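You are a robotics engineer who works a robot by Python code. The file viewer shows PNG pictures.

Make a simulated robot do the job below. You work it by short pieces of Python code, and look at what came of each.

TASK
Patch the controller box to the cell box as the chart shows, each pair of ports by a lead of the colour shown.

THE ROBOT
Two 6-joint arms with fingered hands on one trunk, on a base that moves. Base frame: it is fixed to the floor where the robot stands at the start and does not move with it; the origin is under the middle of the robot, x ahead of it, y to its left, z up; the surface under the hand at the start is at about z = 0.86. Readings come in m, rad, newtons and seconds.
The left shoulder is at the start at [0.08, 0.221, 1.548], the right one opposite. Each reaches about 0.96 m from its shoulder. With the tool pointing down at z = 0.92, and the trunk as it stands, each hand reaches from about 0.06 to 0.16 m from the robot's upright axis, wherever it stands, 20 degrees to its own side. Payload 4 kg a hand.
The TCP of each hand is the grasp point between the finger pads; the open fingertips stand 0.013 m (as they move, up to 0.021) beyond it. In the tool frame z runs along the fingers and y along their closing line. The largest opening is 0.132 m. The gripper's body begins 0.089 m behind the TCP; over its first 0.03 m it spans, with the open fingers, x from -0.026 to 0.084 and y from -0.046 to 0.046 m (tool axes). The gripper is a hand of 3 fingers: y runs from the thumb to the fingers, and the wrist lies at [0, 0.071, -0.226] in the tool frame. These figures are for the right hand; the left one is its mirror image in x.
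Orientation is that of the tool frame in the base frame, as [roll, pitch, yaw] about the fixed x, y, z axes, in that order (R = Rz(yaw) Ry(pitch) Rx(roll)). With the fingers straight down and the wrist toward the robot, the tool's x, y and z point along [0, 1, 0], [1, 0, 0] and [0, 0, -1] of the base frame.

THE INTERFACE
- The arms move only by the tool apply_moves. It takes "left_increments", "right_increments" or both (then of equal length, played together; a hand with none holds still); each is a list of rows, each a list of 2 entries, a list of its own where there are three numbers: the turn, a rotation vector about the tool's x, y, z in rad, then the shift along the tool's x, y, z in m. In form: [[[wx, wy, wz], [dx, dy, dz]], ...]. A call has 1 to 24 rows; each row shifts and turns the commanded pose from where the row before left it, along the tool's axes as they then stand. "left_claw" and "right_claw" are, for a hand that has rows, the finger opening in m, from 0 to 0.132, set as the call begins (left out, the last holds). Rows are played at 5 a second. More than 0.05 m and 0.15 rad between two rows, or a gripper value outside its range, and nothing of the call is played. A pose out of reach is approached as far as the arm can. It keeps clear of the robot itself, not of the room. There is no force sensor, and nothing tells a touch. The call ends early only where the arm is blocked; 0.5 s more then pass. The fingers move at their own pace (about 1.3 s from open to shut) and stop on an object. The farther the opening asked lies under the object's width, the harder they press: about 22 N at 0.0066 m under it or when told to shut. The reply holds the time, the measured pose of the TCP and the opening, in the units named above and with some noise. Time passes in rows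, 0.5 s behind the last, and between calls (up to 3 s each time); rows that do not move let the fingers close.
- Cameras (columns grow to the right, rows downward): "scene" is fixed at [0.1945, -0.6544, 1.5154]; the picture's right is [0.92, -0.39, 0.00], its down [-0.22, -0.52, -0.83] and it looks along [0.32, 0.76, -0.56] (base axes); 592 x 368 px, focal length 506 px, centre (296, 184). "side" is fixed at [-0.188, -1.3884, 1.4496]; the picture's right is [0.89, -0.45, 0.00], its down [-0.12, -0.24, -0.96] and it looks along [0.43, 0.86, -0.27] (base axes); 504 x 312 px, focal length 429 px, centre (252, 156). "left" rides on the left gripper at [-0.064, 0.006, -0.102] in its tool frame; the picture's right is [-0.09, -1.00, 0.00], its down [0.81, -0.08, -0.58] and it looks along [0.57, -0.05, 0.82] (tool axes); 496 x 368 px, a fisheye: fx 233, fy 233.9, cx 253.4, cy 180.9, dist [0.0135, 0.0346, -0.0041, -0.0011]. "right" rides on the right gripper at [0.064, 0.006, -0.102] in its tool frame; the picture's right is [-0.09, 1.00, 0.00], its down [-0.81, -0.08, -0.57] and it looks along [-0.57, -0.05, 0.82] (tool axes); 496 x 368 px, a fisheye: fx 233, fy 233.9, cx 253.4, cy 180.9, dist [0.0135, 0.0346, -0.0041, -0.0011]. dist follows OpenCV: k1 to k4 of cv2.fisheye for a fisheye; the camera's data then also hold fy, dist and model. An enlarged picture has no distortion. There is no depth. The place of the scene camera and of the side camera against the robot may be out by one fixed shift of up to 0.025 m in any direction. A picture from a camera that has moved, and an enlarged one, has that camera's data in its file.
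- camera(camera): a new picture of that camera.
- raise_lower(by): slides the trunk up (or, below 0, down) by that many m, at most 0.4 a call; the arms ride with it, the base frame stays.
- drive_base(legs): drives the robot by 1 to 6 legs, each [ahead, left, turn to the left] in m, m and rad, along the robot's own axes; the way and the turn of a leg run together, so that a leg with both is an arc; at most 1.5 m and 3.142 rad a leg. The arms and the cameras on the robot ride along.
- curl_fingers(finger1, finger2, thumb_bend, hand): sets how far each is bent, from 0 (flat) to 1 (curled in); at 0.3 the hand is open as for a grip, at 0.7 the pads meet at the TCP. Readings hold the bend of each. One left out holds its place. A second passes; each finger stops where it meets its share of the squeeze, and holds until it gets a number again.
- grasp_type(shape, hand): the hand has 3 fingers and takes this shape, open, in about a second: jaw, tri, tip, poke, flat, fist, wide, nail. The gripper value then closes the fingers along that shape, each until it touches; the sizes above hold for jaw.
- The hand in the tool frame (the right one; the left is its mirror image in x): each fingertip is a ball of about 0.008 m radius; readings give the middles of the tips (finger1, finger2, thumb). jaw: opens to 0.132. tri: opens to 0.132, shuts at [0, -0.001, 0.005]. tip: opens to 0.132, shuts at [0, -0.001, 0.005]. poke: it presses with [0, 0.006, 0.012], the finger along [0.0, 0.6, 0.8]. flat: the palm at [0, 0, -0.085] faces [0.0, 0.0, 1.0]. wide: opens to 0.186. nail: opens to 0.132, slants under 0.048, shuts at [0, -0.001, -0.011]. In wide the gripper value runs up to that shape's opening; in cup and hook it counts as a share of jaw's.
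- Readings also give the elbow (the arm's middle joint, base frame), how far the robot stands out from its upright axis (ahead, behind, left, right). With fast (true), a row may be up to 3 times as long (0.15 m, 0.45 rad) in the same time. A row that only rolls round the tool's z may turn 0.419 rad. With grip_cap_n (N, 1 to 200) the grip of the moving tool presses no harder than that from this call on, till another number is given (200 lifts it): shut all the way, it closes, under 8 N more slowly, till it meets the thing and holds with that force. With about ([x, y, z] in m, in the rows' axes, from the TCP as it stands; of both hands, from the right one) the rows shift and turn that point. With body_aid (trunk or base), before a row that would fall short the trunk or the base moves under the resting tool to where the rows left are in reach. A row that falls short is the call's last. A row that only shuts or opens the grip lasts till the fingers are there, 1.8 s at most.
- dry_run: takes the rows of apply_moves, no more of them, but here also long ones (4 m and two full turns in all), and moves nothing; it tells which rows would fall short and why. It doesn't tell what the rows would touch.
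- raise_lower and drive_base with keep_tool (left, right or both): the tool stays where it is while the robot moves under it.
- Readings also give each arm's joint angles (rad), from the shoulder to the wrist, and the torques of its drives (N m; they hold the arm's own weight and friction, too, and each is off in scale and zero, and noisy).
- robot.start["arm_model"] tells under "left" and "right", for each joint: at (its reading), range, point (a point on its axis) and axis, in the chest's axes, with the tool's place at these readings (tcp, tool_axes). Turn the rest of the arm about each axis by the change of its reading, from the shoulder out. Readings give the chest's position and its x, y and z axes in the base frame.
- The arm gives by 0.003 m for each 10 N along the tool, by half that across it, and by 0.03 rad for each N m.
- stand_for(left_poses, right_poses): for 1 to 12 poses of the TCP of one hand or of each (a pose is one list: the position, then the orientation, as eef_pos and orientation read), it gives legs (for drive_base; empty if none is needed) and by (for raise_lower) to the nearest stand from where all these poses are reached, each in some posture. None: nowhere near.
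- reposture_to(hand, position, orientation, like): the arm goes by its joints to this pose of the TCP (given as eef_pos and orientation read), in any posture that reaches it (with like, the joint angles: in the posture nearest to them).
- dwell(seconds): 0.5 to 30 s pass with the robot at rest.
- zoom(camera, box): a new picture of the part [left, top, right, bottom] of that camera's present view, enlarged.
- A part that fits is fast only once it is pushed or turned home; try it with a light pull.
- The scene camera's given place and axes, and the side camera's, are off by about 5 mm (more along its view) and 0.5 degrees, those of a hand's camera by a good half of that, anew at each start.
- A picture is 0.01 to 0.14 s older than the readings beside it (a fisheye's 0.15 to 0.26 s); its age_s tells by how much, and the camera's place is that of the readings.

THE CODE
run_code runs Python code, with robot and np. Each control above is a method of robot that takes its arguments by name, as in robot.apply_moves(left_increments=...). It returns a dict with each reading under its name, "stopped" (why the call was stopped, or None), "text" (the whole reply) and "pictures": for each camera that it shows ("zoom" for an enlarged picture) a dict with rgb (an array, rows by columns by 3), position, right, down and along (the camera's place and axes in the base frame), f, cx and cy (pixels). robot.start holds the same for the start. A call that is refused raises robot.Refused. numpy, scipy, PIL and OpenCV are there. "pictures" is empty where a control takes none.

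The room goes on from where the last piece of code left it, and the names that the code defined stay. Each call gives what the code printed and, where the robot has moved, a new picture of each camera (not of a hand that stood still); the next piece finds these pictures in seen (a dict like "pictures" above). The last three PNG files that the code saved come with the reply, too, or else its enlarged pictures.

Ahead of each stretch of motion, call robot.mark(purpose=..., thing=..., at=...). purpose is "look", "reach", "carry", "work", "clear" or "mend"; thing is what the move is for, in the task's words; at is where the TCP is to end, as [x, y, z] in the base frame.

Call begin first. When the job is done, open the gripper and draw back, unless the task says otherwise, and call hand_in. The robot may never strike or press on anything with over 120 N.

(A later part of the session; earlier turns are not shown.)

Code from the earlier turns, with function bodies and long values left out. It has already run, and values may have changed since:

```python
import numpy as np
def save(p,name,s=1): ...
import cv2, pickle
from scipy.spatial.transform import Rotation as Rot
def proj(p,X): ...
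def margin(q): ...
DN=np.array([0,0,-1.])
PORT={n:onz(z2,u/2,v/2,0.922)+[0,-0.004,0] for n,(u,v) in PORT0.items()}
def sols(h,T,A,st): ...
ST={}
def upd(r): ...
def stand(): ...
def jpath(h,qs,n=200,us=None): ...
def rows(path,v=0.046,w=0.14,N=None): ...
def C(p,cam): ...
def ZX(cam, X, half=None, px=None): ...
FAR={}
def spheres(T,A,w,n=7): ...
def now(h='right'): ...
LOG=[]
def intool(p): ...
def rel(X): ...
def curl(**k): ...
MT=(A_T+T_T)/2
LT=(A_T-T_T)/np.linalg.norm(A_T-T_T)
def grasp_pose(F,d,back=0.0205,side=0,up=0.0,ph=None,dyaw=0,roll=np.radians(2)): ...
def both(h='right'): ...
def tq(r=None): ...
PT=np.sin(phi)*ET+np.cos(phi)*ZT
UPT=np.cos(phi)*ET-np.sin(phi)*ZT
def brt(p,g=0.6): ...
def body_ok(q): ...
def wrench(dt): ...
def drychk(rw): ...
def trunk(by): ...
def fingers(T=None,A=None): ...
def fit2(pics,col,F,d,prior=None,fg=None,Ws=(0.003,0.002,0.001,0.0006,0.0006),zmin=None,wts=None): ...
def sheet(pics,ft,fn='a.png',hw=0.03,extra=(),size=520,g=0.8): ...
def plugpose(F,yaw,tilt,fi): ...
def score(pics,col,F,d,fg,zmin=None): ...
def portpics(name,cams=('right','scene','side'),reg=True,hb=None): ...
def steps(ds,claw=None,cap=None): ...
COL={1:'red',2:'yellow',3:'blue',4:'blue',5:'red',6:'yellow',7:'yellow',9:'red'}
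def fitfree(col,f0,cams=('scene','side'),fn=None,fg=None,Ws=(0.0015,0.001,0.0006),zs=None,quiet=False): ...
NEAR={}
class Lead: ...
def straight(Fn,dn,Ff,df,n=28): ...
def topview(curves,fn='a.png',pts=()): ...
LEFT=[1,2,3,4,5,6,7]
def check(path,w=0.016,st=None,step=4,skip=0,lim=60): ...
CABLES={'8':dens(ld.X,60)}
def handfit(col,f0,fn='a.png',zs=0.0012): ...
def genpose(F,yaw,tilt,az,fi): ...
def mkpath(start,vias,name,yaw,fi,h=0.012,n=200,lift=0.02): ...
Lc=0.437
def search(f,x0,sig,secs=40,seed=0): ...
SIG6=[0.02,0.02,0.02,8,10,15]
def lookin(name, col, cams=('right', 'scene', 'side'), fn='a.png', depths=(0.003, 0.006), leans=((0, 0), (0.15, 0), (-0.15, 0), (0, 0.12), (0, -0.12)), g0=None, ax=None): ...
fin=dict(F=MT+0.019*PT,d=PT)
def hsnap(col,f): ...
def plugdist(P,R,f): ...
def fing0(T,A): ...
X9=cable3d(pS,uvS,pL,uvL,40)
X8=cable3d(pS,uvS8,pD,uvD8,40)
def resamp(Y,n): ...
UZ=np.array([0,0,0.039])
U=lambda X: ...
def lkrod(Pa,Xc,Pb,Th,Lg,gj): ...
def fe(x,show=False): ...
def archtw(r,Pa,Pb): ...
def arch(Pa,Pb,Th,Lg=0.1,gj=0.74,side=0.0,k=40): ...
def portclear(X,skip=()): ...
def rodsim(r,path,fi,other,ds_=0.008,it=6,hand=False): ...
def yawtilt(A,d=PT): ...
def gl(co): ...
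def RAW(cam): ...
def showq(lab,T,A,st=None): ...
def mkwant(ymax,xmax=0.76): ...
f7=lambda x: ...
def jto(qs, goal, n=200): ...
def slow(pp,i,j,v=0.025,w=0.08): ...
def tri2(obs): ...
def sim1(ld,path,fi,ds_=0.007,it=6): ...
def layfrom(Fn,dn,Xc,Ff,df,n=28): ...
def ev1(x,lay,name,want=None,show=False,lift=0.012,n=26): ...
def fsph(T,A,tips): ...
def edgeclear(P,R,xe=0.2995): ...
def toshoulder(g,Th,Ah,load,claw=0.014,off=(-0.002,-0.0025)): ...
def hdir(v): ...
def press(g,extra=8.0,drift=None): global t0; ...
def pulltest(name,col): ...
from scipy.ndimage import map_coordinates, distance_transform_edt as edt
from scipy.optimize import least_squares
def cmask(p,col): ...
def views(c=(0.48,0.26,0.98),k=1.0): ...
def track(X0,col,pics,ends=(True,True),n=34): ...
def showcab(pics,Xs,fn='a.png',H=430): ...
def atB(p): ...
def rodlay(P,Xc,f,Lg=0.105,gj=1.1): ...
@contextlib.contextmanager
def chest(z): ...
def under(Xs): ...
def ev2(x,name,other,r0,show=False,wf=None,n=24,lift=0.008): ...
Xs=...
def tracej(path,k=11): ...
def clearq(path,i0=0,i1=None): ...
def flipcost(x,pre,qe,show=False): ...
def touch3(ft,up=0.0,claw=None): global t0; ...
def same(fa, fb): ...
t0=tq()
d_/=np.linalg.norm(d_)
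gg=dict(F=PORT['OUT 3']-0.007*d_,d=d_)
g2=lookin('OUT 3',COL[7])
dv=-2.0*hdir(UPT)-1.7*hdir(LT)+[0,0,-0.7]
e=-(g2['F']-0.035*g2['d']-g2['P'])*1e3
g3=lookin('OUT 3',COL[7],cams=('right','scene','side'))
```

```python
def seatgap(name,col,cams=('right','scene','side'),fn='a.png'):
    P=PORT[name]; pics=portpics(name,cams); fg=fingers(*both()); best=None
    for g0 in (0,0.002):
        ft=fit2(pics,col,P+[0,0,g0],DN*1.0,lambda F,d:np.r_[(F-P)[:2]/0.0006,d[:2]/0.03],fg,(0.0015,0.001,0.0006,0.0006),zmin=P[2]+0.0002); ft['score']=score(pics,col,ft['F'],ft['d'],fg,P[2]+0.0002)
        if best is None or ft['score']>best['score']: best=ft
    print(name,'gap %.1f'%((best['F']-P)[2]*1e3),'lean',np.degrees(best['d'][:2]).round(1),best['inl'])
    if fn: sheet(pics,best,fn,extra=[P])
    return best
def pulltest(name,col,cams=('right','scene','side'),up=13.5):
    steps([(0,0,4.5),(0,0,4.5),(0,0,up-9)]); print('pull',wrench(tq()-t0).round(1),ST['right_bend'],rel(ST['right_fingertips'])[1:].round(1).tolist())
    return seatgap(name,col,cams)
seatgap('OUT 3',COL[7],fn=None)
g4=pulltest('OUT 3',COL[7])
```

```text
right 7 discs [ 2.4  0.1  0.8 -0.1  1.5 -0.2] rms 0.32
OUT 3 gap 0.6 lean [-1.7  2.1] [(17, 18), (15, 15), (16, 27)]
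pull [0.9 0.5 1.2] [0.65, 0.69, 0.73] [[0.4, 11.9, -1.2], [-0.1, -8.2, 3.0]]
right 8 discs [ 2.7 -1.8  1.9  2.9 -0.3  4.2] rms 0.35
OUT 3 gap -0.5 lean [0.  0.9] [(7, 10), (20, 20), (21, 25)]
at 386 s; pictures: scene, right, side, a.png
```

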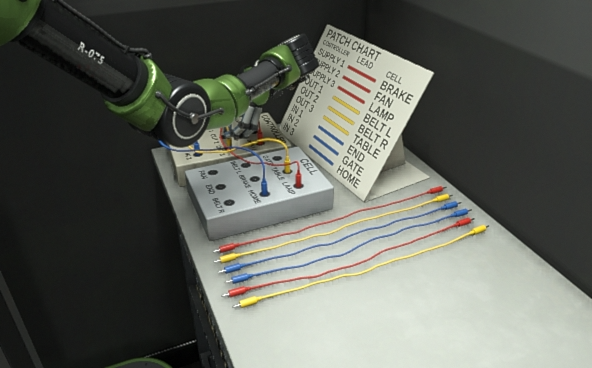

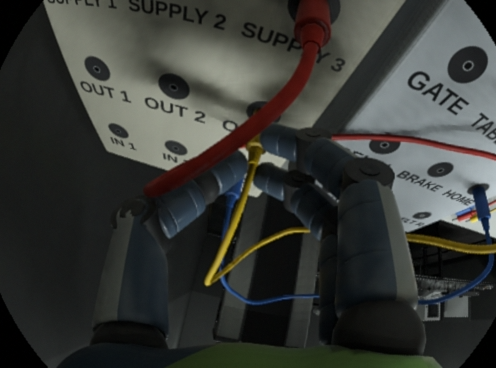

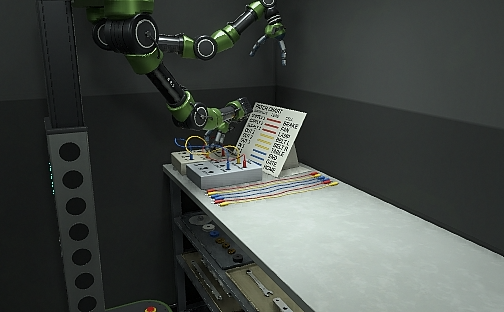

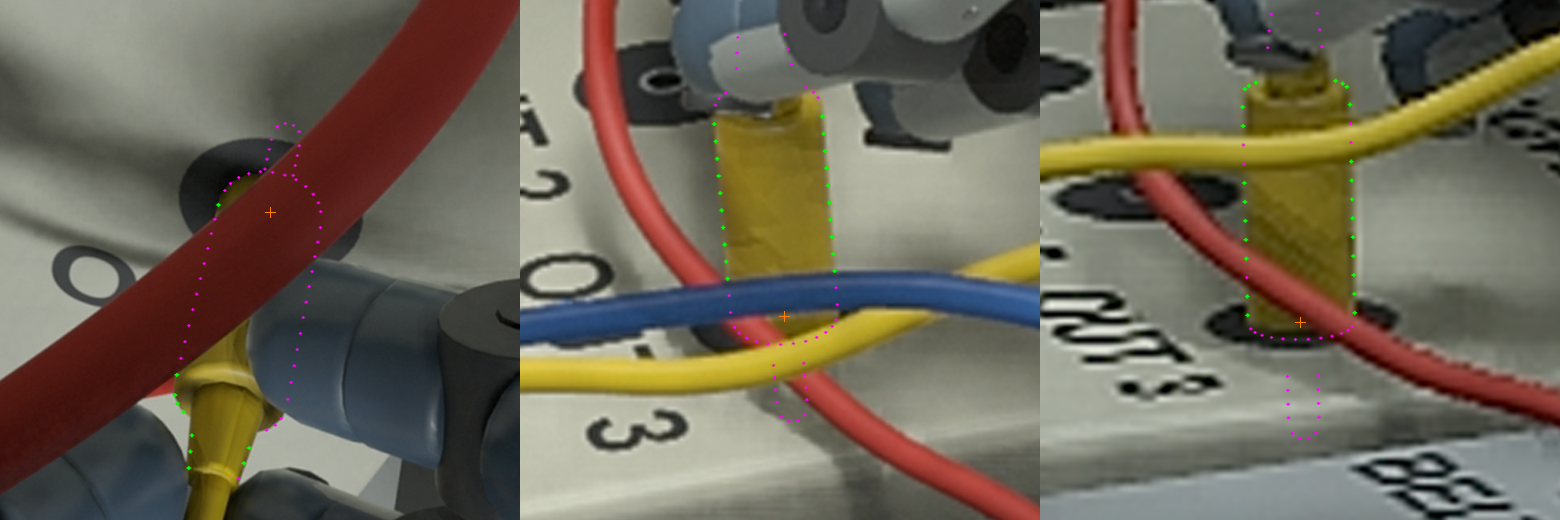

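```python
T,A=both(); zt=A[:,2]*1e3; print(zt.round(0))
ds=[(0,0,0),tuple(-0.005*zt),tuple(-0.015*zt),tuple(-0.018*zt+[0,0,8]),tuple(-0.006*zt+[0,0,20]),(0,0,16)]
pth=[(T+np.sum(ds[:i+1],0)*1e-3,A) for i in range(len(ds))]; print(check(pth,step=1,w=0.02))
robot.mark(purpose='clear',thing='yellow lead in OUT 3',at=(pth[-1][0]+[0,0,0.07]).tolist())
steps(ds,claw=0.02,cap=10)
save(brt(C(ZX('side',[0.46,0.28,0.99],px=55),'side'),0.8),'b.png',1.4)
```

```text
[-484.   81. -871.]
margin (0.18, 5, 5) body 0.32 dq 0.06 rows 2 qend [-0.52  0.71  1.08  1.07 -1.83  2.2 ] {'cell': (37, 'B1', 0), 'ctrl': (21, 'B0', 0), 'leftarm': (46, 'wrist', 5), 'cab9': (19, 'A0', 0)}
at 388 s; pictures: scene, right, side, b.png
```

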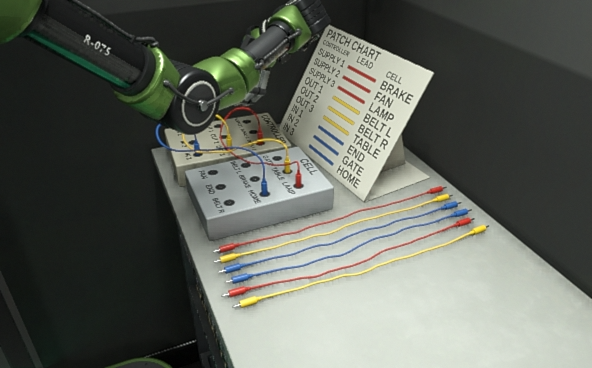

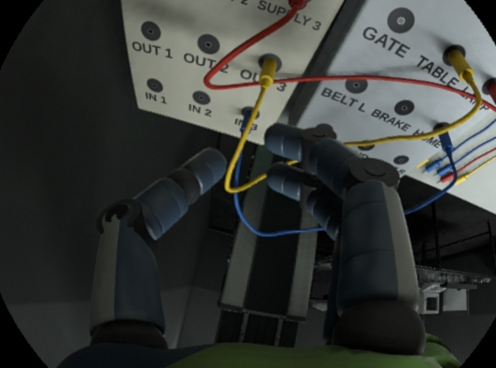

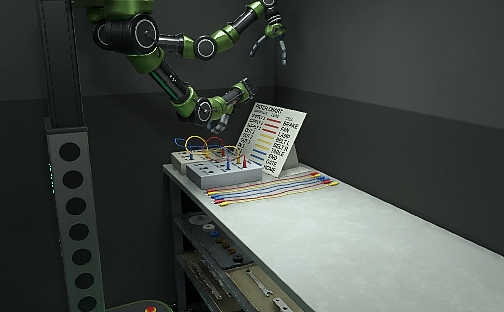

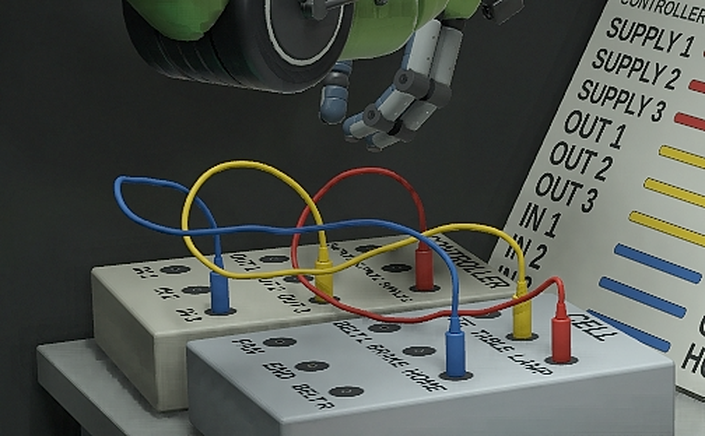

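```python
trunk(0.08); print(stand(),ST['right_eef_pos'],ST['right_joint angles']); LEFT.remove(7)
vw=views(); CABLES['7']=resamp(track(Xs[-1][1:-1],'y',vw),60)
for k,c in (('8','b'),('9','r')): CABLES[k]=resamp(track(CABLES[k],c,vw),60)
showcab(vw,list(CABLES.values()))
DONE={'8':('HOME','IN 3'),'9':('LAMP','SUPPLY 3'),'7':('TABLE','OUT 3')}
def cover():
    used=[p for v in DONE.values() for p in v]
    for k,X in CABLES.items(): print(k,portclear(np.r_[X[:1],X,X[-1:]],used))
cover()
for k in (6,5): NEAR[k]=fitfree(COL[k],NEAR[k],('scene','side')); FAR[k]=fitfree(COL[k],FAR[k],('scene','side'))
topview([(X,c) for X,c in zip(CABLES.values(),((0,0,255),(255,0,0),(200,170,0)))],'b.png')
```

```text
(0.005, 0.1649, 0.002, 1.5267) [0.481, 0.3338, 1.1263] [-0.527, 0.689, 0.0, 1.127, 1.07, -1.836, 2.22]
8 {'FAN': (16, 77), 'END': (17, 87)}
9 {'BELT L': (11, 3)}
7 {'BELT L': (17, 59), 'FAN': (13, 43)}
('scene', 'side') F [ 0.3446 -0.0807  0.8667] yaw -179.5 dz 0.002 [(39, 58), (43, 59)]
('scene', 'side') F [ 0.8551 -0.0796  0.8663] yaw 4.5 dz -0.008 [(54, 60), (59, 60)]
('scene', 'side') F [ 0.3348 -0.0504  0.8669] yaw 177.6 dz -0.006 [(39, 60), (25, 59)]
('scene', 'side') F [ 0.8435 -0.0485  0.8664] yaw 2.4 dz -0.008 [(55, 60), (48, 60)]
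at 390 s; pictures: scene, right, left, side, a.png, b.png
```

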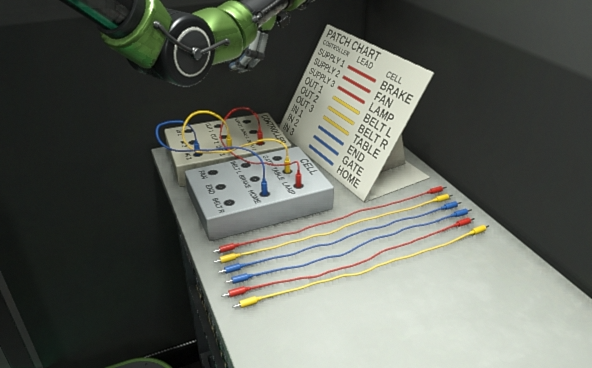

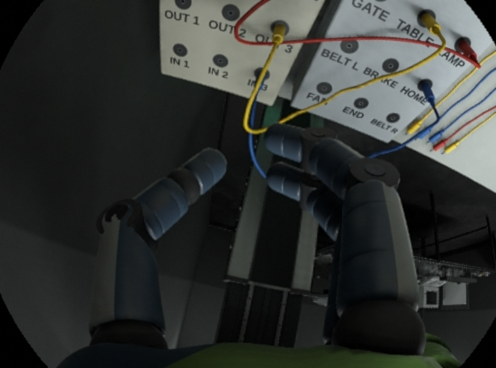

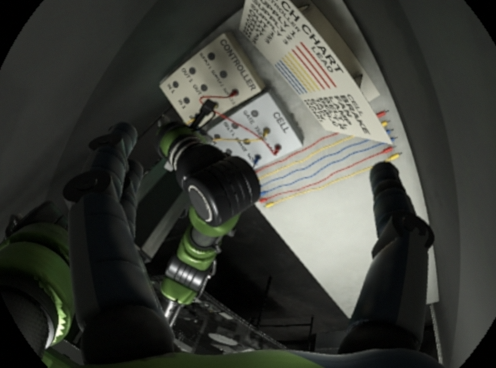

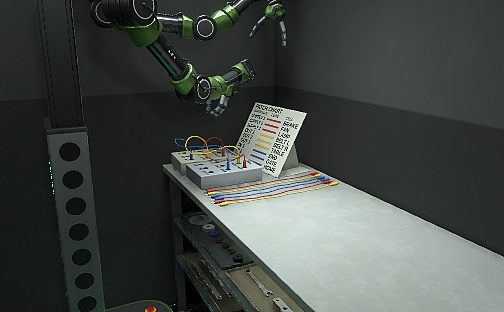

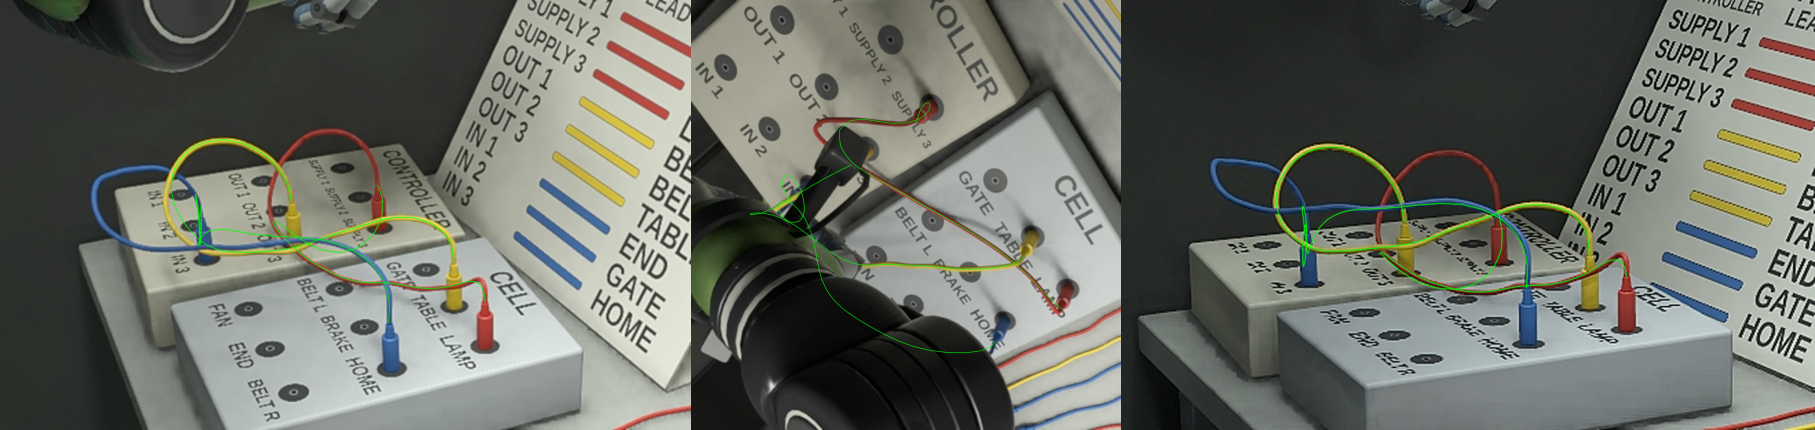

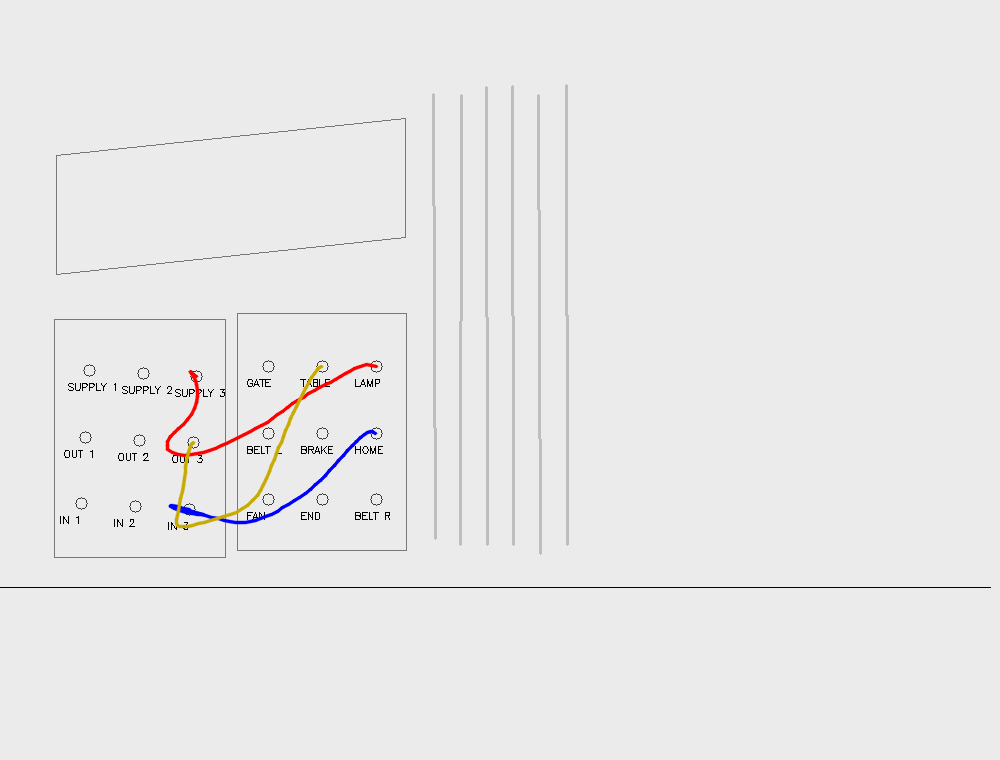

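```python
def track(X0,col,pics,ends=(True,True),n=34,S=(0.01,0.004),pr=0.04):
    X=resamp(X0,n); D=[]
    for p in pics:
        m=cmask(p,col); D.append(cv2.GaussianBlur((edt(~m)-np.minimum(edt(m),3)+3).astype(np.float32),(0,0),0.8))
    sc_=[np.linalg.norm(np.array(p['position'])-X.mean(0))/p['f'] for p in pics]; l0=Lc/(n-1); A_,B_=X[0].copy(),X[-1].copy()
    def res(x,s):
        Y=x.reshape(-1,3); o=[]
        for p,d,k in zip(pics,D,sc_):
            uv=proj(p,Y); e=map_coordinates(d,[uv[:,1],uv[:,0]],order=1,mode='nearest')*k; ins=(uv[:,0]>0)&(uv[:,0]<d.shape[1])&(uv[:,1]>0)&(uv[:,1]<d.shape[0]); o.append(ins*e/np.sqrt(1+(e/s)**2)/0.002)
        o.append((np.linalg.norm(np.diff(Y,axis=0),axis=1)-l0)/0.001); o.append(np.diff(Y,3,axis=0).ravel()/0.0025)
        o.append(np.r_[Y[0]-A_,Y[-1]-B_]/0.001); o.append(np.r_[(Y[1]-Y[0])[:2]*ends[0],(Y[-2]-Y[-1])[:2]*ends[1]]/0.005); o.append((Y-X).ravel()/pr)
        return np.concatenate(o)
    x=X.ravel()
    for s in S: x=least_squares(res,x,args=(s,),max_nfev=25,x_scale=0.003).x
    return x.reshape(-1,3)
CABLES['8']=resamp(track(np.r_[[PORT['HOME']+UZ],X8[::-1][2:-4],[PORT['IN 3']+UZ]],'b',[vw[0],vw[2]]),60); CABLES['9']=resamp(track(np.r_[[PORT['LAMP']+UZ],X9[::-1][1:-1],[PORT['SUPPLY 3']+UZ]],'r',vw,S=(0.02,0.008,0.004)),60)
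showcab(vw,list(CABLES.values()),H=330); cover()
BR=-1; PK=dict(back=0.0148,side=0.002,ph=np.radians(27),dyaw=np.radians(-3),roll=np.radians(2.0)); k=6
start=grasp_pose(NEAR[k]['F'],NEAR[k]['d'],up=0,**PK); showq('near',*start); fi=dict(F=MT+0.016*PT-0.003*UPT,d=start[1].T@NEAR[k]['d'])
t,a=start; lay=Lead(straight(t+a@fi['F'],a@fi['d'],FAR[k]['F'],FAR[k]['d']),Lg=0.11,wp=0.3,mu=0.5,L=Lc)
xn=np.r_[np.ravel([(0.235,-0.38,0.885,10,86,15),(0.27,-0.17,0.90,-3,78,-15),(0.38,0.02,1.0,5,42,-10),(0.47,0.21,1.06,18,10,-50)]),24]; sg=np.r_[np.tile(SIG6,4),6]
W6=mkwant(-0.118,0.74); f1_=lambda x:ev1(x,lay,'BELT L',W6,n=32)+0.1*np.sum(((x-xn)/sg)**2)+300*max(0,0.225-x[0])
xa=search(f1_,xn,sg,secs=45,seed=1); Xs=ev1(xa,lay,'BELT L',W6,True,n=32)
topview([(X,(int(255*i/33),0,int(255-255*i/33))) for i,X in enumerate(Xs) if i%4==0],'b.png')
```

```text
8 {'END': (7, 93)}
9 {'BELT L': (11, 3), 'OUT 2': (20, 59)}
7 {'BELT L': (17, 59), 'FAN': (13, 43)}
near                   F [-0.04  0.44  0.62  2.57  1.84  0.98] m0.17 b0.29  N [-0.04  0.44  0.62 -0.57 -1.84 -2.16] m0.17 b0.29
evals 127 cost 57.0
cost 52.0 pen 0.6 land 0.0 rows 30 far [ 0.648 -0.123  0.865] yaw -64
 Mp [ 2  9 11 12 13 12 12 12 14 16 16 16 16 16 16 17 16 11  6  3  2  2  3  3  2  4 13 19 12  7  4  2  2] 
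 My [ -1   4   7   9  11  13  15  16  17   8   1  -3  -5  -6  -7  -8  -9 -14 -19 -21 -23 -24 -26 -26 -25 -25 -22 -33 -47 -48 -48 -46 -35] 
 ax [  30  -27  -24  -24  -23  -27  -23  -21  -17   19   32   35   35   35   33   31   30   35   40   42   43   44   45   47   49   51   53   61   67   70   72   71 -106]
[[  0.25  -0.4    0.94 -14.97  89.51  17.  ]
 [  0.24  -0.2    0.88  -4.25  64.77 -35.97]
 [  0.43   0.01   0.96  20.93  43.74  15.43]
 [  0.48   0.2    1.01  18.39  15.88 -54.88]] 23.0
at 390 s; pictures: a.png, b.png
```

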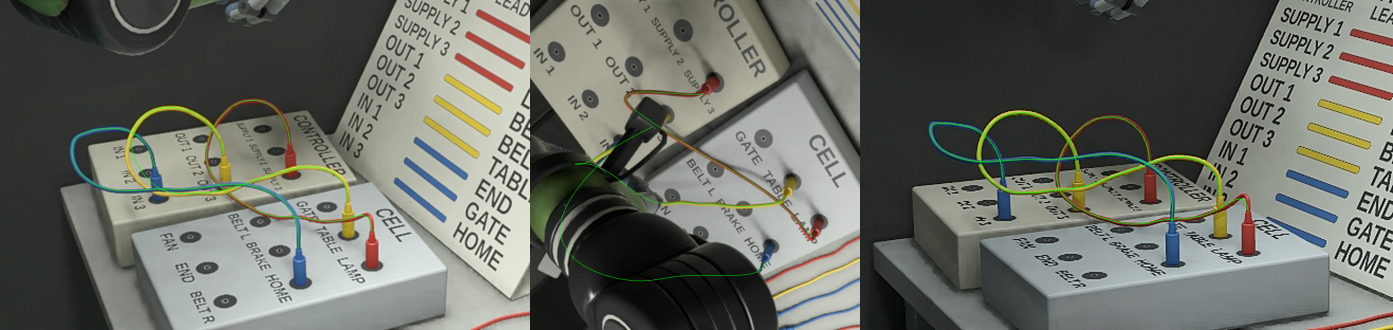

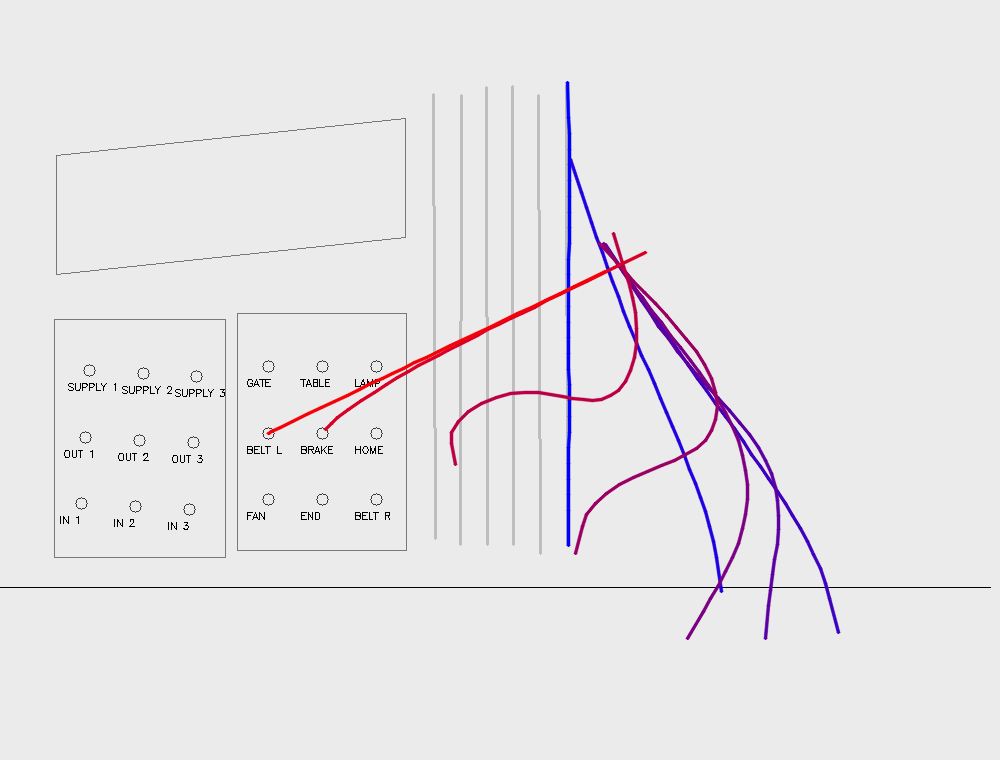

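```python
def cabclear(pp,i1=None):
    X=np.concatenate(list(CABLES.values())); o=[]
    for t,a in pp[:i1]:
        P,R,N=spheres(t,a,0.01,3); F=t+a@fi['F']; d=a@fi['d']; P=np.r_[P,[F+0.0135*d,F]]; R=np.r_[R,0.002,0.006]; o.append((np.linalg.norm(P[:,None]-X[None],axis=2).min(1)-R).min())
    return np.array(o)*1e3
xn=np.r_[np.ravel([(0.245,-0.40,0.90,0,87,17),(0.25,-0.19,0.895,-4,70,-25),(0.42,0.02,1.02,12,42,-10),(0.46,0.275,1.06,12,32,-62)]),22]
def f1_(x):
    pp=mkpath(start,x[:-1].reshape(-1,6),'BELT L',x[-1],fi,n=40,lift=0.012)
    return ev1(x,lay,'BELT L',W6,n=32)+0.06*np.sum(((x-xn)/sg)**2)+300*max(0,0.23-x[0])+300*max(0,0.24-x[6])+0.4*max(0,15-cabclear(pp[18:-4]).min())
W6=mkwant(-0.112,0.74)
xa=search(f1_,xn,sg,secs=58,seed=2); Xs=ev1(xa,lay,'BELT L',W6,True,n=32)
pp=mkpath(start,xa[:-1].reshape(-1,6),'BELT L',xa[-1],fi,lift=0.012); print(cabclear(pp[100::5]).round(0))
```

```text
evals 157 cost 53.6
cost 52.3 pen 0.0 land 0.0 rows 33 far [ 0.654 -0.112  0.866] yaw -63
 Mp [ 2  8  9 10 10 11 11 14 15 13 12 11 10  9  7  1 -3 -4 -5 -4 -5 -6 -3  3  6  4  3  3  2  2  2  2  1] 
 My [ -1   6   8  11  13  16  17  18   8  -3  -7 -10 -11 -12 -14 -18 -21 -22 -25 -28 -29 -30 -30 -34 -45 -46 -47 -48 -49 -49 -48 -39 -30] 
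 ax [  30  -27  -25  -24  -23  -22  -20  -17    8   24   27   27   26   23   24   28   30   31   32   34   37   40   42   42   35   40   47   56   63   68   72   66 -109]
[[  0.24  -0.39   0.9   -7.09  90.62  -0.41]
 [  0.26  -0.2    0.89   7.12  77.09 -43.58]
 [  0.42   0.     1.01  24.92  55.55 -31.93]
 [  0.48   0.25   1.05  19.27  49.83 -69.01]] 24.0
[320. 284. 248. 213. 180. 150. 115.  77.  41.  14.  28.  47.  50.  44.  37.  29.  23.  16.   9.   1.]
at 390 s; pictures: none, as the robot has not moved
```

```python
def run(rw,claw=None,cap=None,fast=False):
    kw={'right_increments':rw}
    if claw is not None: kw['right_claw']=claw
    if cap is not None: kw['grip_cap_n']=cap
    if fast: kw['fast']=True
    r=upd(robot.apply_moves(**kw)); LOG.append(r)
    if r['stopped']: print('STOPPED',r['stopped'],r['text'][:600])
    return r
def ikn(T,A,st=None):
    ss=[q for q in sols('right',T,A,stand() if st is None else st) if q[5]<0]; return ss[0] if ss else None
def fitrows(p,N=24):
    # the fewest rows (at most N) with an easy start and finish
    for w in np.arange(0.14,0.4,0.01):
        Ts=np.array([t for t,_ in p]); s=np.cumsum(np.linalg.norm(np.diff(Ts,axis=0),axis=1)); vv=np.minimum(np.interp(s[-1]-s,[0,0.035,0.09],[0.014,0.024,0.044]),np.interp(s,[0,0.04],[0.02,0.044])); rw=rows(p,vv,w)
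        if len(rw)<=N: return rw,max(np.linalg.norm(r[0]) for r in rw)>0.149 or max(np.linalg.norm(r[1]) for r in rw)>0.0499
hov=grasp_pose(NEAR[6]['F'],NEAR[6]['d'],up=0.017,**dict(PK,side=0.001)); qh=ikn(*hov); qv=ikn(*genpose((0.375,-0.055,0.935),8,62,5,fin)); qm=np.array([-0.3,0.4,0,1.6,0.3,-1.8,-0.1]); print(qv.round(2),qh.round(2))
pt_=jto([qm,qv,qh],hov); print(check(pt_)); tracej(pt_,9); rw,fs=fitrows(pt_); print(len(rw),fs,max(np.linalg.norm(r[0]) for r in rw))
```

```text
[-0.13  0.11  0.    1.56 -0.58 -1.92 -2.31] [-0.05  0.39  0.    0.77 -0.58 -1.92 -2.21]
margin (0.08, 136, 5) body 0.18 dq 0.18 rows 37 qend [-0.05  0.39  0.77 -0.58 -1.92 -2.21] {'cell': (43, 'A0', 112), 'table': (16, 'T0', 196), 'leftarm': (46, 'fore', 0), 'cab8': (47, 'B1', 108), 'cab9': (32, 'A0', 104)}
0 [0.482 0.334 1.127] z [-0.49  0.08 -0.87] W [0.61 0.25 1.31]
24 [0.591 0.3   1.12 ] z [ 0.16  0.23 -0.96] W [0.6  0.19 1.33]
49 [0.663 0.254 1.143] z [ 0.6   0.37 -0.71] W [0.58 0.14 1.33]
74 [0.666 0.207 1.12 ] z [ 0.63  0.53 -0.57] W [0.57 0.1  1.3 ]
99 [0.573 0.123 1.011] z [ 0.18  0.56 -0.81] W [0.54 0.05 1.24]
124 [ 0.427 -0.016  0.951] z [-0.47  0.13 -0.87] W [0.51 0.02 1.17]
149 [ 0.388 -0.063  0.944] z [-0.63  0.02 -0.78] W [ 0.5  -0.01  1.14]
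174 [ 0.371 -0.077  0.91 ] z [-0.77  0.03 -0.64] W [ 0.53 -0.02  1.08]
199 [ 0.361 -0.084  0.893] z [-0.89  0.06 -0.46] W [ 0.55 -0.03  1.02]
24 True 0.25696269203379507
at 390 s; pictures: none, as the robot has not moved
```

```python
def transcost(x,post,show=False,pre=[],i0=3,i1=34,need=0.055):
    qs=pre+[np.insert(v,2,0) for v in x.reshape(-1,6)]+post; p=jpath('right',qs,40); Ts=np.array([t for t,_ in p]); ln=np.linalg.norm(np.diff(Ts,axis=0),axis=1).sum()
    Rs=Rot.from_matrix([a for _,a in p]); rot=(Rs[:-1].inv()*Rs[1:]).magnitude().sum(); c=clearq(p,i0,i1); lim=sum(max(0,0.08-margin(q))+max(0,0.08-body_ok(q)) for q in qs[:-1])
    if show: print('len %.2f rot %.2f clear %.3f'%(ln,rot,c)); return qs
    return ln/0.03+rot/0.2+max(0,need-c)*600+lim*100
SJ=np.array([0.06,0.06,0.1,0.15,0.1,0.2])
x0=np.r_[[-0.5,0.35,1.7,0.4,-1.75,1.0],[-0.25,0.15,1.9,-0.25,-1.8,-1.0]]
xt=search(lambda x:transcost(x,[qv,qh]),x0,np.tile(SJ,2),secs=20); qs=transcost(xt,[qv,qh],True); print(np.round(qs,2))
pt_=jto(qs,hov); print(check(pt_)); tracej(pt_,9); rw,fs=fitrows(pt_); print(len(rw),fs,max(np.linalg.norm(r[0]) for r in rw))
```

```text
evals 1503 cost 44.9
len 0.59 rot 5.04 clear 0.055
[[-0.37  0.07  0.    1.91  0.26 -1.93  0.62]
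 [-0.45 -0.15  0.    1.97 -0.68 -1.84 -1.21]
 [-0.13  0.11  0.    1.56 -0.58 -1.92 -2.31]
 [-0.05  0.39  0.    0.77 -0.58 -1.92 -2.21]]
margin (0.08, 68, 5) body 0.08 dq 0.19 rows 38 qend [-0.05  0.39  0.77 -0.58 -1.92 -2.21] {'cell': (52, 'B0', 104), 'table': (16, 'T0', 199), 'leftarm': (46, 'fore', 0), 'cab8': (30, 'T1', 72), 'cab9': (53, 'T0', 76), 'cab7': (48, 'T0', 44)}
0 [0.482 0.334 1.127] z [-0.49  0.08 -0.87] W [0.61 0.25 1.31]
24 [0.506 0.247 1.076] z [-0.09  0.09 -0.99] W [0.56 0.17 1.29]
49 [0.529 0.171 1.053] z [ 0.37  0.06 -0.93] W [0.5  0.11 1.28]
74 [0.523 0.117 1.027] z [ 0.61  0.11 -0.78] W [0.44 0.08 1.25]
99 [0.47  0.057 0.985] z [ 0.49  0.15 -0.86] W [0.38 0.08 1.2 ]
124 [0.398 0.019 0.96 ] z [-0.05  0.06 -1.  ] W [0.39 0.07 1.19]
149 [ 0.388 -0.051  0.953] z [-0.58  0.01 -0.82] W [0.49 0.01 1.16]
174 [ 0.396 -0.074  0.925] z [-0.74  0.04 -0.68] W [ 0.54 -0.02  1.1 ]
199 [ 0.361 -0.084  0.893] z [-0.89  0.06 -0.46] W [ 0.55 -0.03  1.02]
24 True 0.24881922826748956
at 390 s; pictures: none, as the robot has not moved
```

```python
if drychk(rw):
    robot.mark(purpose='reach',thing='yellow lead, near plug',at=(hov[0]-[0,0,0.017]).tolist())
    run(rw,claw=0.0125,cap=10,fast=fs); print(ST['right_joint angles'],ST['right_eef_pos'],hov[0],stand())
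    fh=handfit(COL[6],NEAR[6]); print(rel(ST['right_fingertips']).round(1).tolist())
    tipsO=np.array(ST['right_fingertips']); f5=dict(NEAR[5]); f5['F']=NEAR[5]['F']+(fh['F']-NEAR[6]['F'])
    for up_ in (2,1,0):
        o=[]
        for s_ in (0,1,2,3):
            T,A=grasp_pose(fh['F'],fh['d'],up=up_*1e-3+fh['F'][2]-0.8665,**dict(PK,side=s_*1e-3)); P,R=fing0(T,A); o.append('%5.1f/%4.1f'%(plugdist(P,R,f5).min()*1e3,plugdist(P,R,fh).min()*1e3))
        print(up_,*o)
```

```text
[-0.049, 0.367, 0.0, 0.803, -0.586, -1.932, -2.22] [0.362, -0.0848, 0.8918] [ 0.3608 -0.0836  0.8927] (0.0049, 0.1643, 0.002, 1.5269)
plug [ 0.3481 -0.0792  0.8651] yaw -179.9 [(45, 58)] rel [ 13.77   2.23 -18.74]
[[10.2, 6.4, 21.2], [0.1, 15.2, 0.5], [0.9, -16.0, -1.6]]
2  -1.5/ 1.1  -0.7/ 0.6   0.1/-0.4   0.9/-1.4
1  -2.0/ 0.9  -1.2/ 0.3  -0.4/-0.7   0.4/-1.6
0  -2.5/ 0.9  -1.8/ 0.2  -0.9/-0.8  -0.1/-1.8
at 395 s; pictures: scene, right, side, a.png
```

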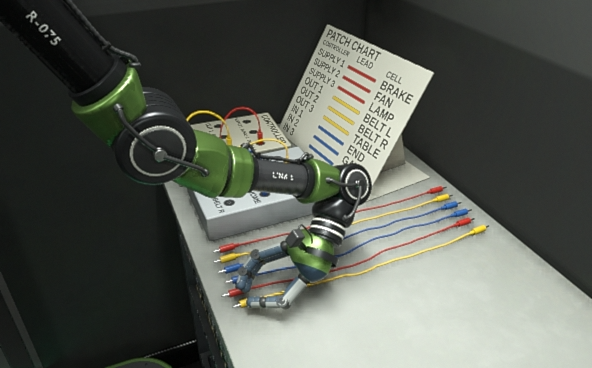

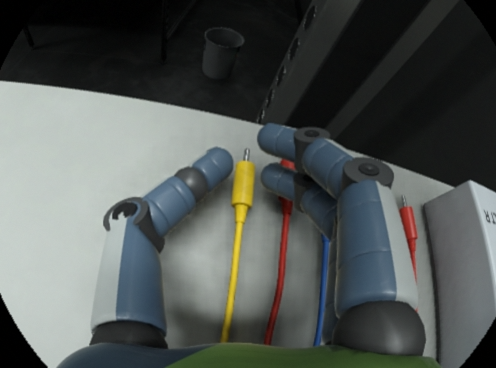

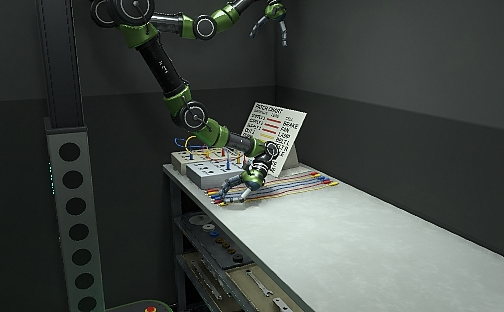

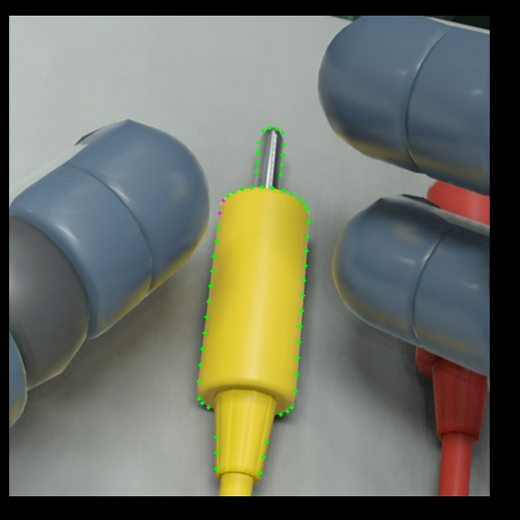

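```python
PK=dict(back=0.0158,side=0.0022,ph=np.radians(27),dyaw=np.radians(-3),roll=np.radians(2.3))
touch3(fh,up=0.0)
curl(finger2=0.705,thumb_bend=0.69); print('force',wrench(tq()-t0).round(1))
tn,an=now(); f1=hsnap(COL[6],dict(F=MT+0.0158*PT-0.003*UPT,d=an.T@fh['d'])); sheet([intool(f1['pics'][0])],f1,'a.png',size=500)
```

```text
force [-1.  -1.3  3.4] z 0.8771 cmd 0.8746 tips [[0.1, 15.2, 0.5], [-0.2, -15.5, -0.5]]
bend [0.66, 0.68, 0.67] tips rel [[10.17, 6.43, 21.25], [0.55, 11.79, -1.2], [-0.21, -13.98, 0.29]] w 0.0154
force [-0.5  1.5  3.5]
t 398.0 F [16.8 -1.3 -2.9] lat/up [-2.3  0.8] off [-0.4  2.7] [(35, 45)] [0.66, 0.68, 0.67] [[0.6, 11.8, -1.2], [-0.2, -14.0, 0.3]]
at 398 s; pictures: scene, right, side, a.png
```

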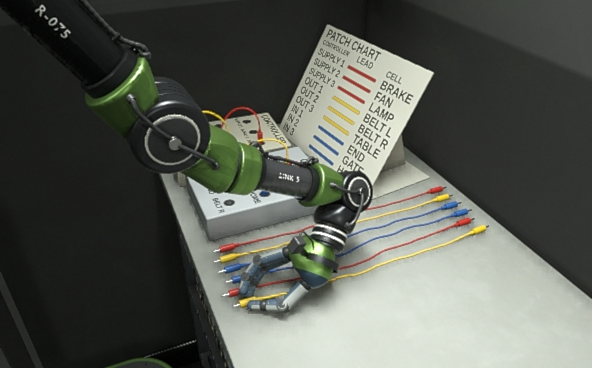

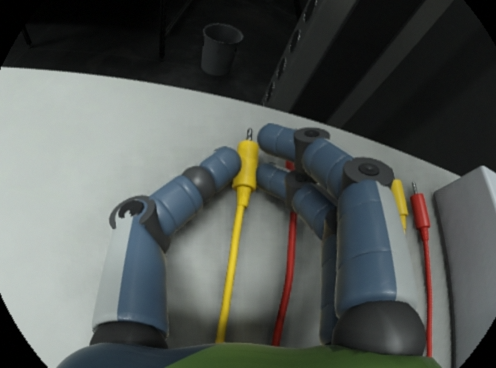

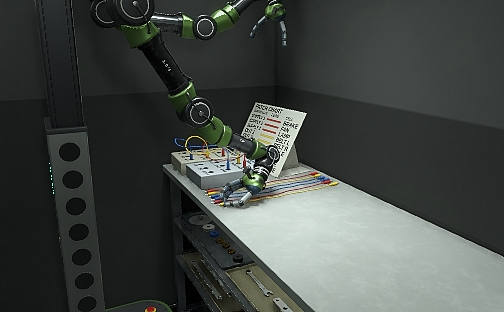

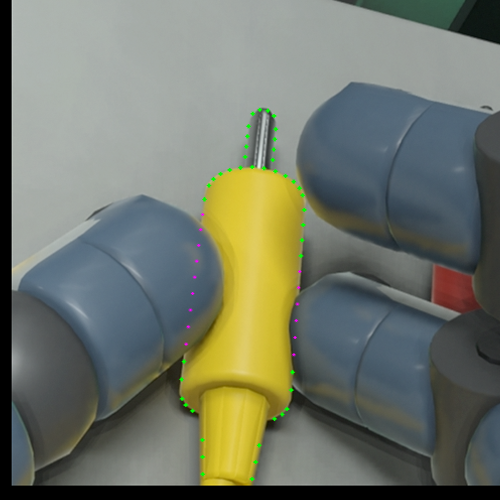

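```python
fi=dict(F=f1['F'].copy(),d=f1['d'].copy()); T,A=both(); start=(T+[0,0,0.0085],A)
V=xa[:-1].reshape(-1,6).copy(); V[0]=(0.238,-0.39,0.895,-3,88,3); pp=mkpath(start,V,'BELT L',xa[-1],fi,lift=0.004,h=0.012); print(check(pp,w=0.012))
Ts=np.array([t for t,_ in pp]); iturn=int(Ts[:,1].argmin()); i1=int(np.argmax(Ts[:,1]<-0.18)); print(i1,iturn)
lift=[[[0,0,0],(A.T@[0,0,z*1e-3]).tolist()] for z in (1.4,0.9,1.2,2,3)]; rw=lift+slow(pp,0,i1,v=0.022)
robot.mark(purpose='carry',thing='yellow lead, near plug to BELT L',at=plugpose(PORT['BELT L'],24,0,fi)[0].tolist())
if drychk(rw):
    run(rw); f2=hsnap(COL[6],f1); same(f1,f2); sheet([intool(f2['pics'][0])],f2,'a.png',size=400)
```

```text
margin (0.11, 4, 5) body 0.11 dq 0.12 rows 36 qend [-0.87  0.    1.7  -0.85 -1.35 -1.34] {'cell': (24, 'B0', 199), 'ctrl': (41, 'A0', 199), 'table': (9, 'T0', 0), 'cab8': (5, 'cam', 199), 'cab9': (31, 'T0', 199), 'cab7': (-5, 'B1', 199)}
14 41
t 401.5 F [14.6 -3.1 -2.7] lat/up [ 0.2 -2.2] off [1.5 1.7] [(28, 43)] [0.66, 0.7, 0.67] [[-0.4, 10.5, -2.2], [-0.3, -13.8, 1.3]]
moved in view: face [-1.8  1. ] tail [-2.8  0.5]
at 401 s; pictures: scene, right, side, a.png
```

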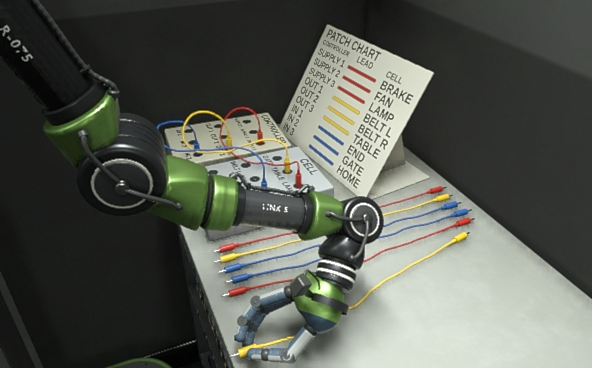

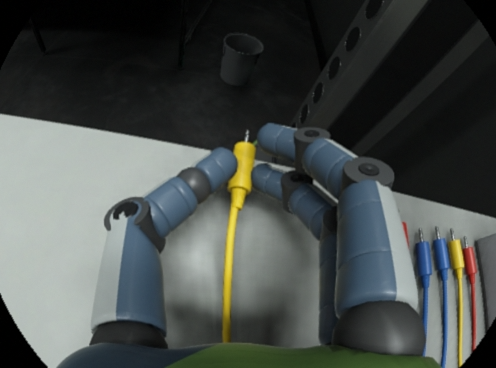

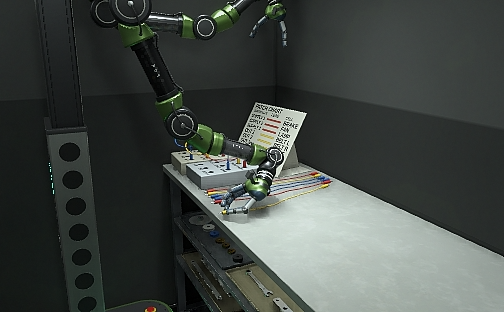

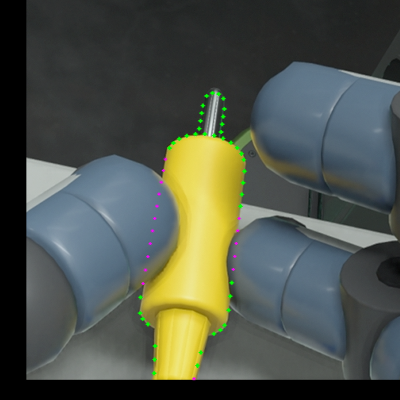

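```python
rw=slow(pp,i1,iturn,v=0.025)
if drychk(rw):
    run(rw); f3=hsnap(COL[6],f2); same(f2,f3)
    i2=int(np.argmax((Ts[:,1]>-0.07)&(np.arange(200)>iturn))); rw=slow(pp,iturn,i2,v=0.022); print(i2,Ts[i2],len(rw))
    if f3['inl'][0][0]>18 and len(rw)<=24 and drychk(rw):
        run(rw); f4=hsnap(COL[6],f3); same(f3,f4); sheet([intool(f4['pics'][0])],f4,'a.png',size=400)
```

```text
t 404.4 F [14.7 -3.2 -2.9] lat/up [-0.3 -1.8] off [1.5 2. ] [(26, 42)] [0.66, 0.7, 0.67] [[-0.4, 10.5, -2.2], [-0.3, -13.8, 1.3]]
moved in view: face [-0.1  0. ] tail [0.1 0.2]
117 [ 0.3834 -0.0676  0.9938] 26
at 404 s; pictures: scene, right, side, 1697_zoom.png
```

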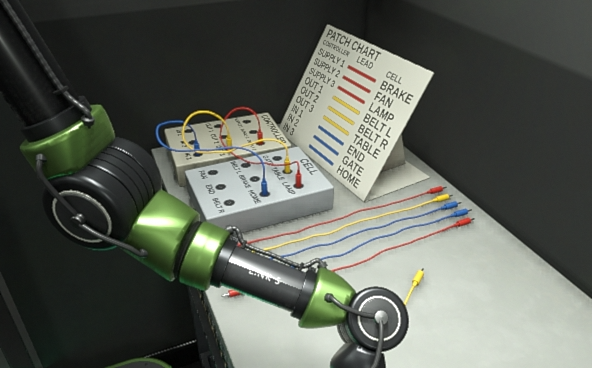

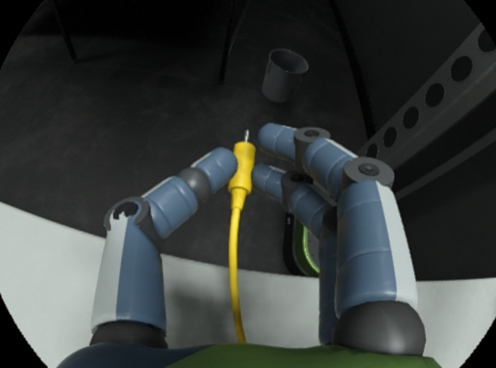

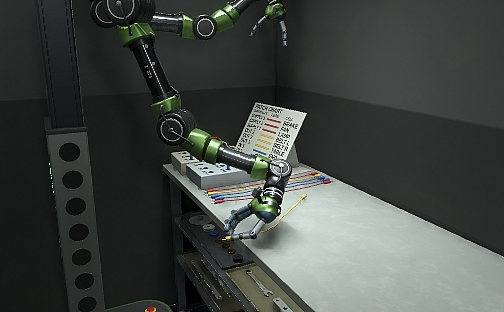

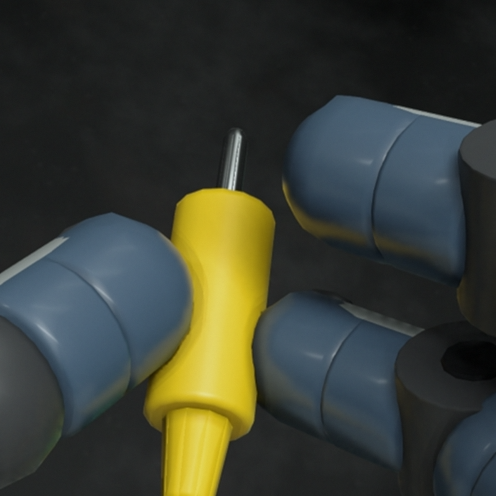

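```python
def stretch(pp,i,cond,v=0.022,w=0.08):
    Ts=np.array([t for t,_ in pp]); c=cond(Ts)&(np.arange(len(pp))>i); j=int(np.argmax(c)) if c.any() else len(pp)-1
    while len(slow(pp,i,j,v,w))>24: j-=1
    rw=slow(pp,i,j,v,w); d=robot.dry_run(right_increments=rw); assert 'every row is in reach' in d['text'],d['text'][:400]
    run(rw); print('at',j,ST['right_eef_pos'],len(rw),'rows'); return j
i2=stretch(pp,iturn,lambda T:T[:,1]>-0.06)
f4=hsnap(COL[6],f3); same(f3,f4); sheet([intool(f4['pics'][0])],f4,'a.png',size=400)
```

```text
at 112 [0.3608, -0.0948, 0.9766] 24 rows
t 409.7 F [16.  -2.3 -4.6] lat/up [1.2 2.3] off [1.  4.8] [(35, 42)] [0.66, 0.7, 0.67] [[-0.4, 10.5, -2.2], [-0.3, -13.8, 1.3]]
moved in view: face [0.5 0.2] tail [-0.7  0.5]
at 410 s; pictures: scene, right, side, a.png
```

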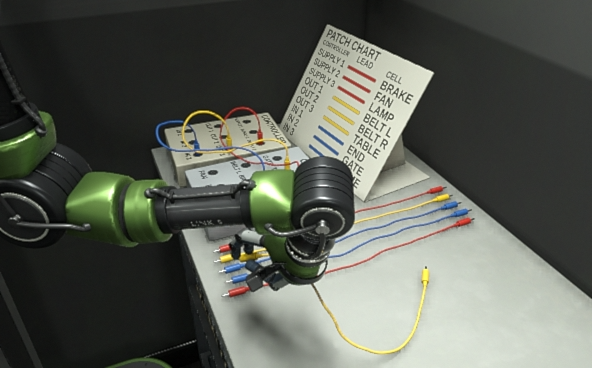

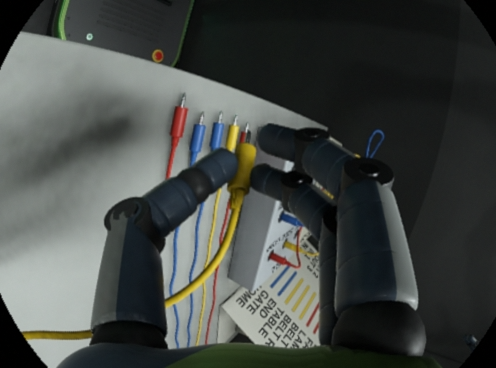

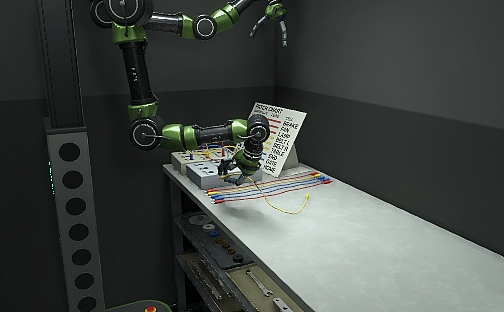

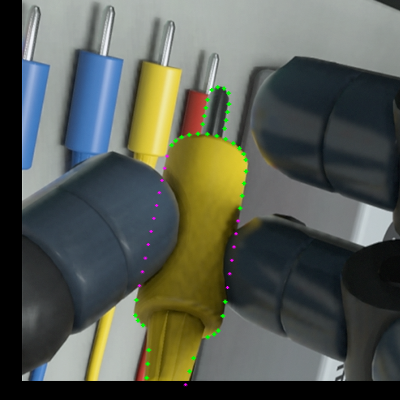

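```python
i3=stretch(pp,i2,lambda T:T[:,1]>0.215)
f5_=hsnap(COL[6],f4); same(f4,f5_); sheet([intool(f5_['pics'][0])],f5_,'a.png',size=400)
save(brt(C(ZX('side',[0.54,0.1,0.95],px=75),'side'),0.8),'b.png',1.4)
```

```text
at 156 [0.4777, 0.2181, 1.062] 18 rows
t 414.0 F [15.1 -1.4 -4.1] lat/up [5.9 1.9] off [0.8 4. ] [(26, 36)] [0.66, 0.7, 0.67] [[-1.3, 9.4, -2.5], [-0.3, -13.8, 1.3]]
moved in view: face [0.8 0.6] tail [-1.3 -0. ]
at 416 s; pictures: scene, right, side, a.png, b.png
```

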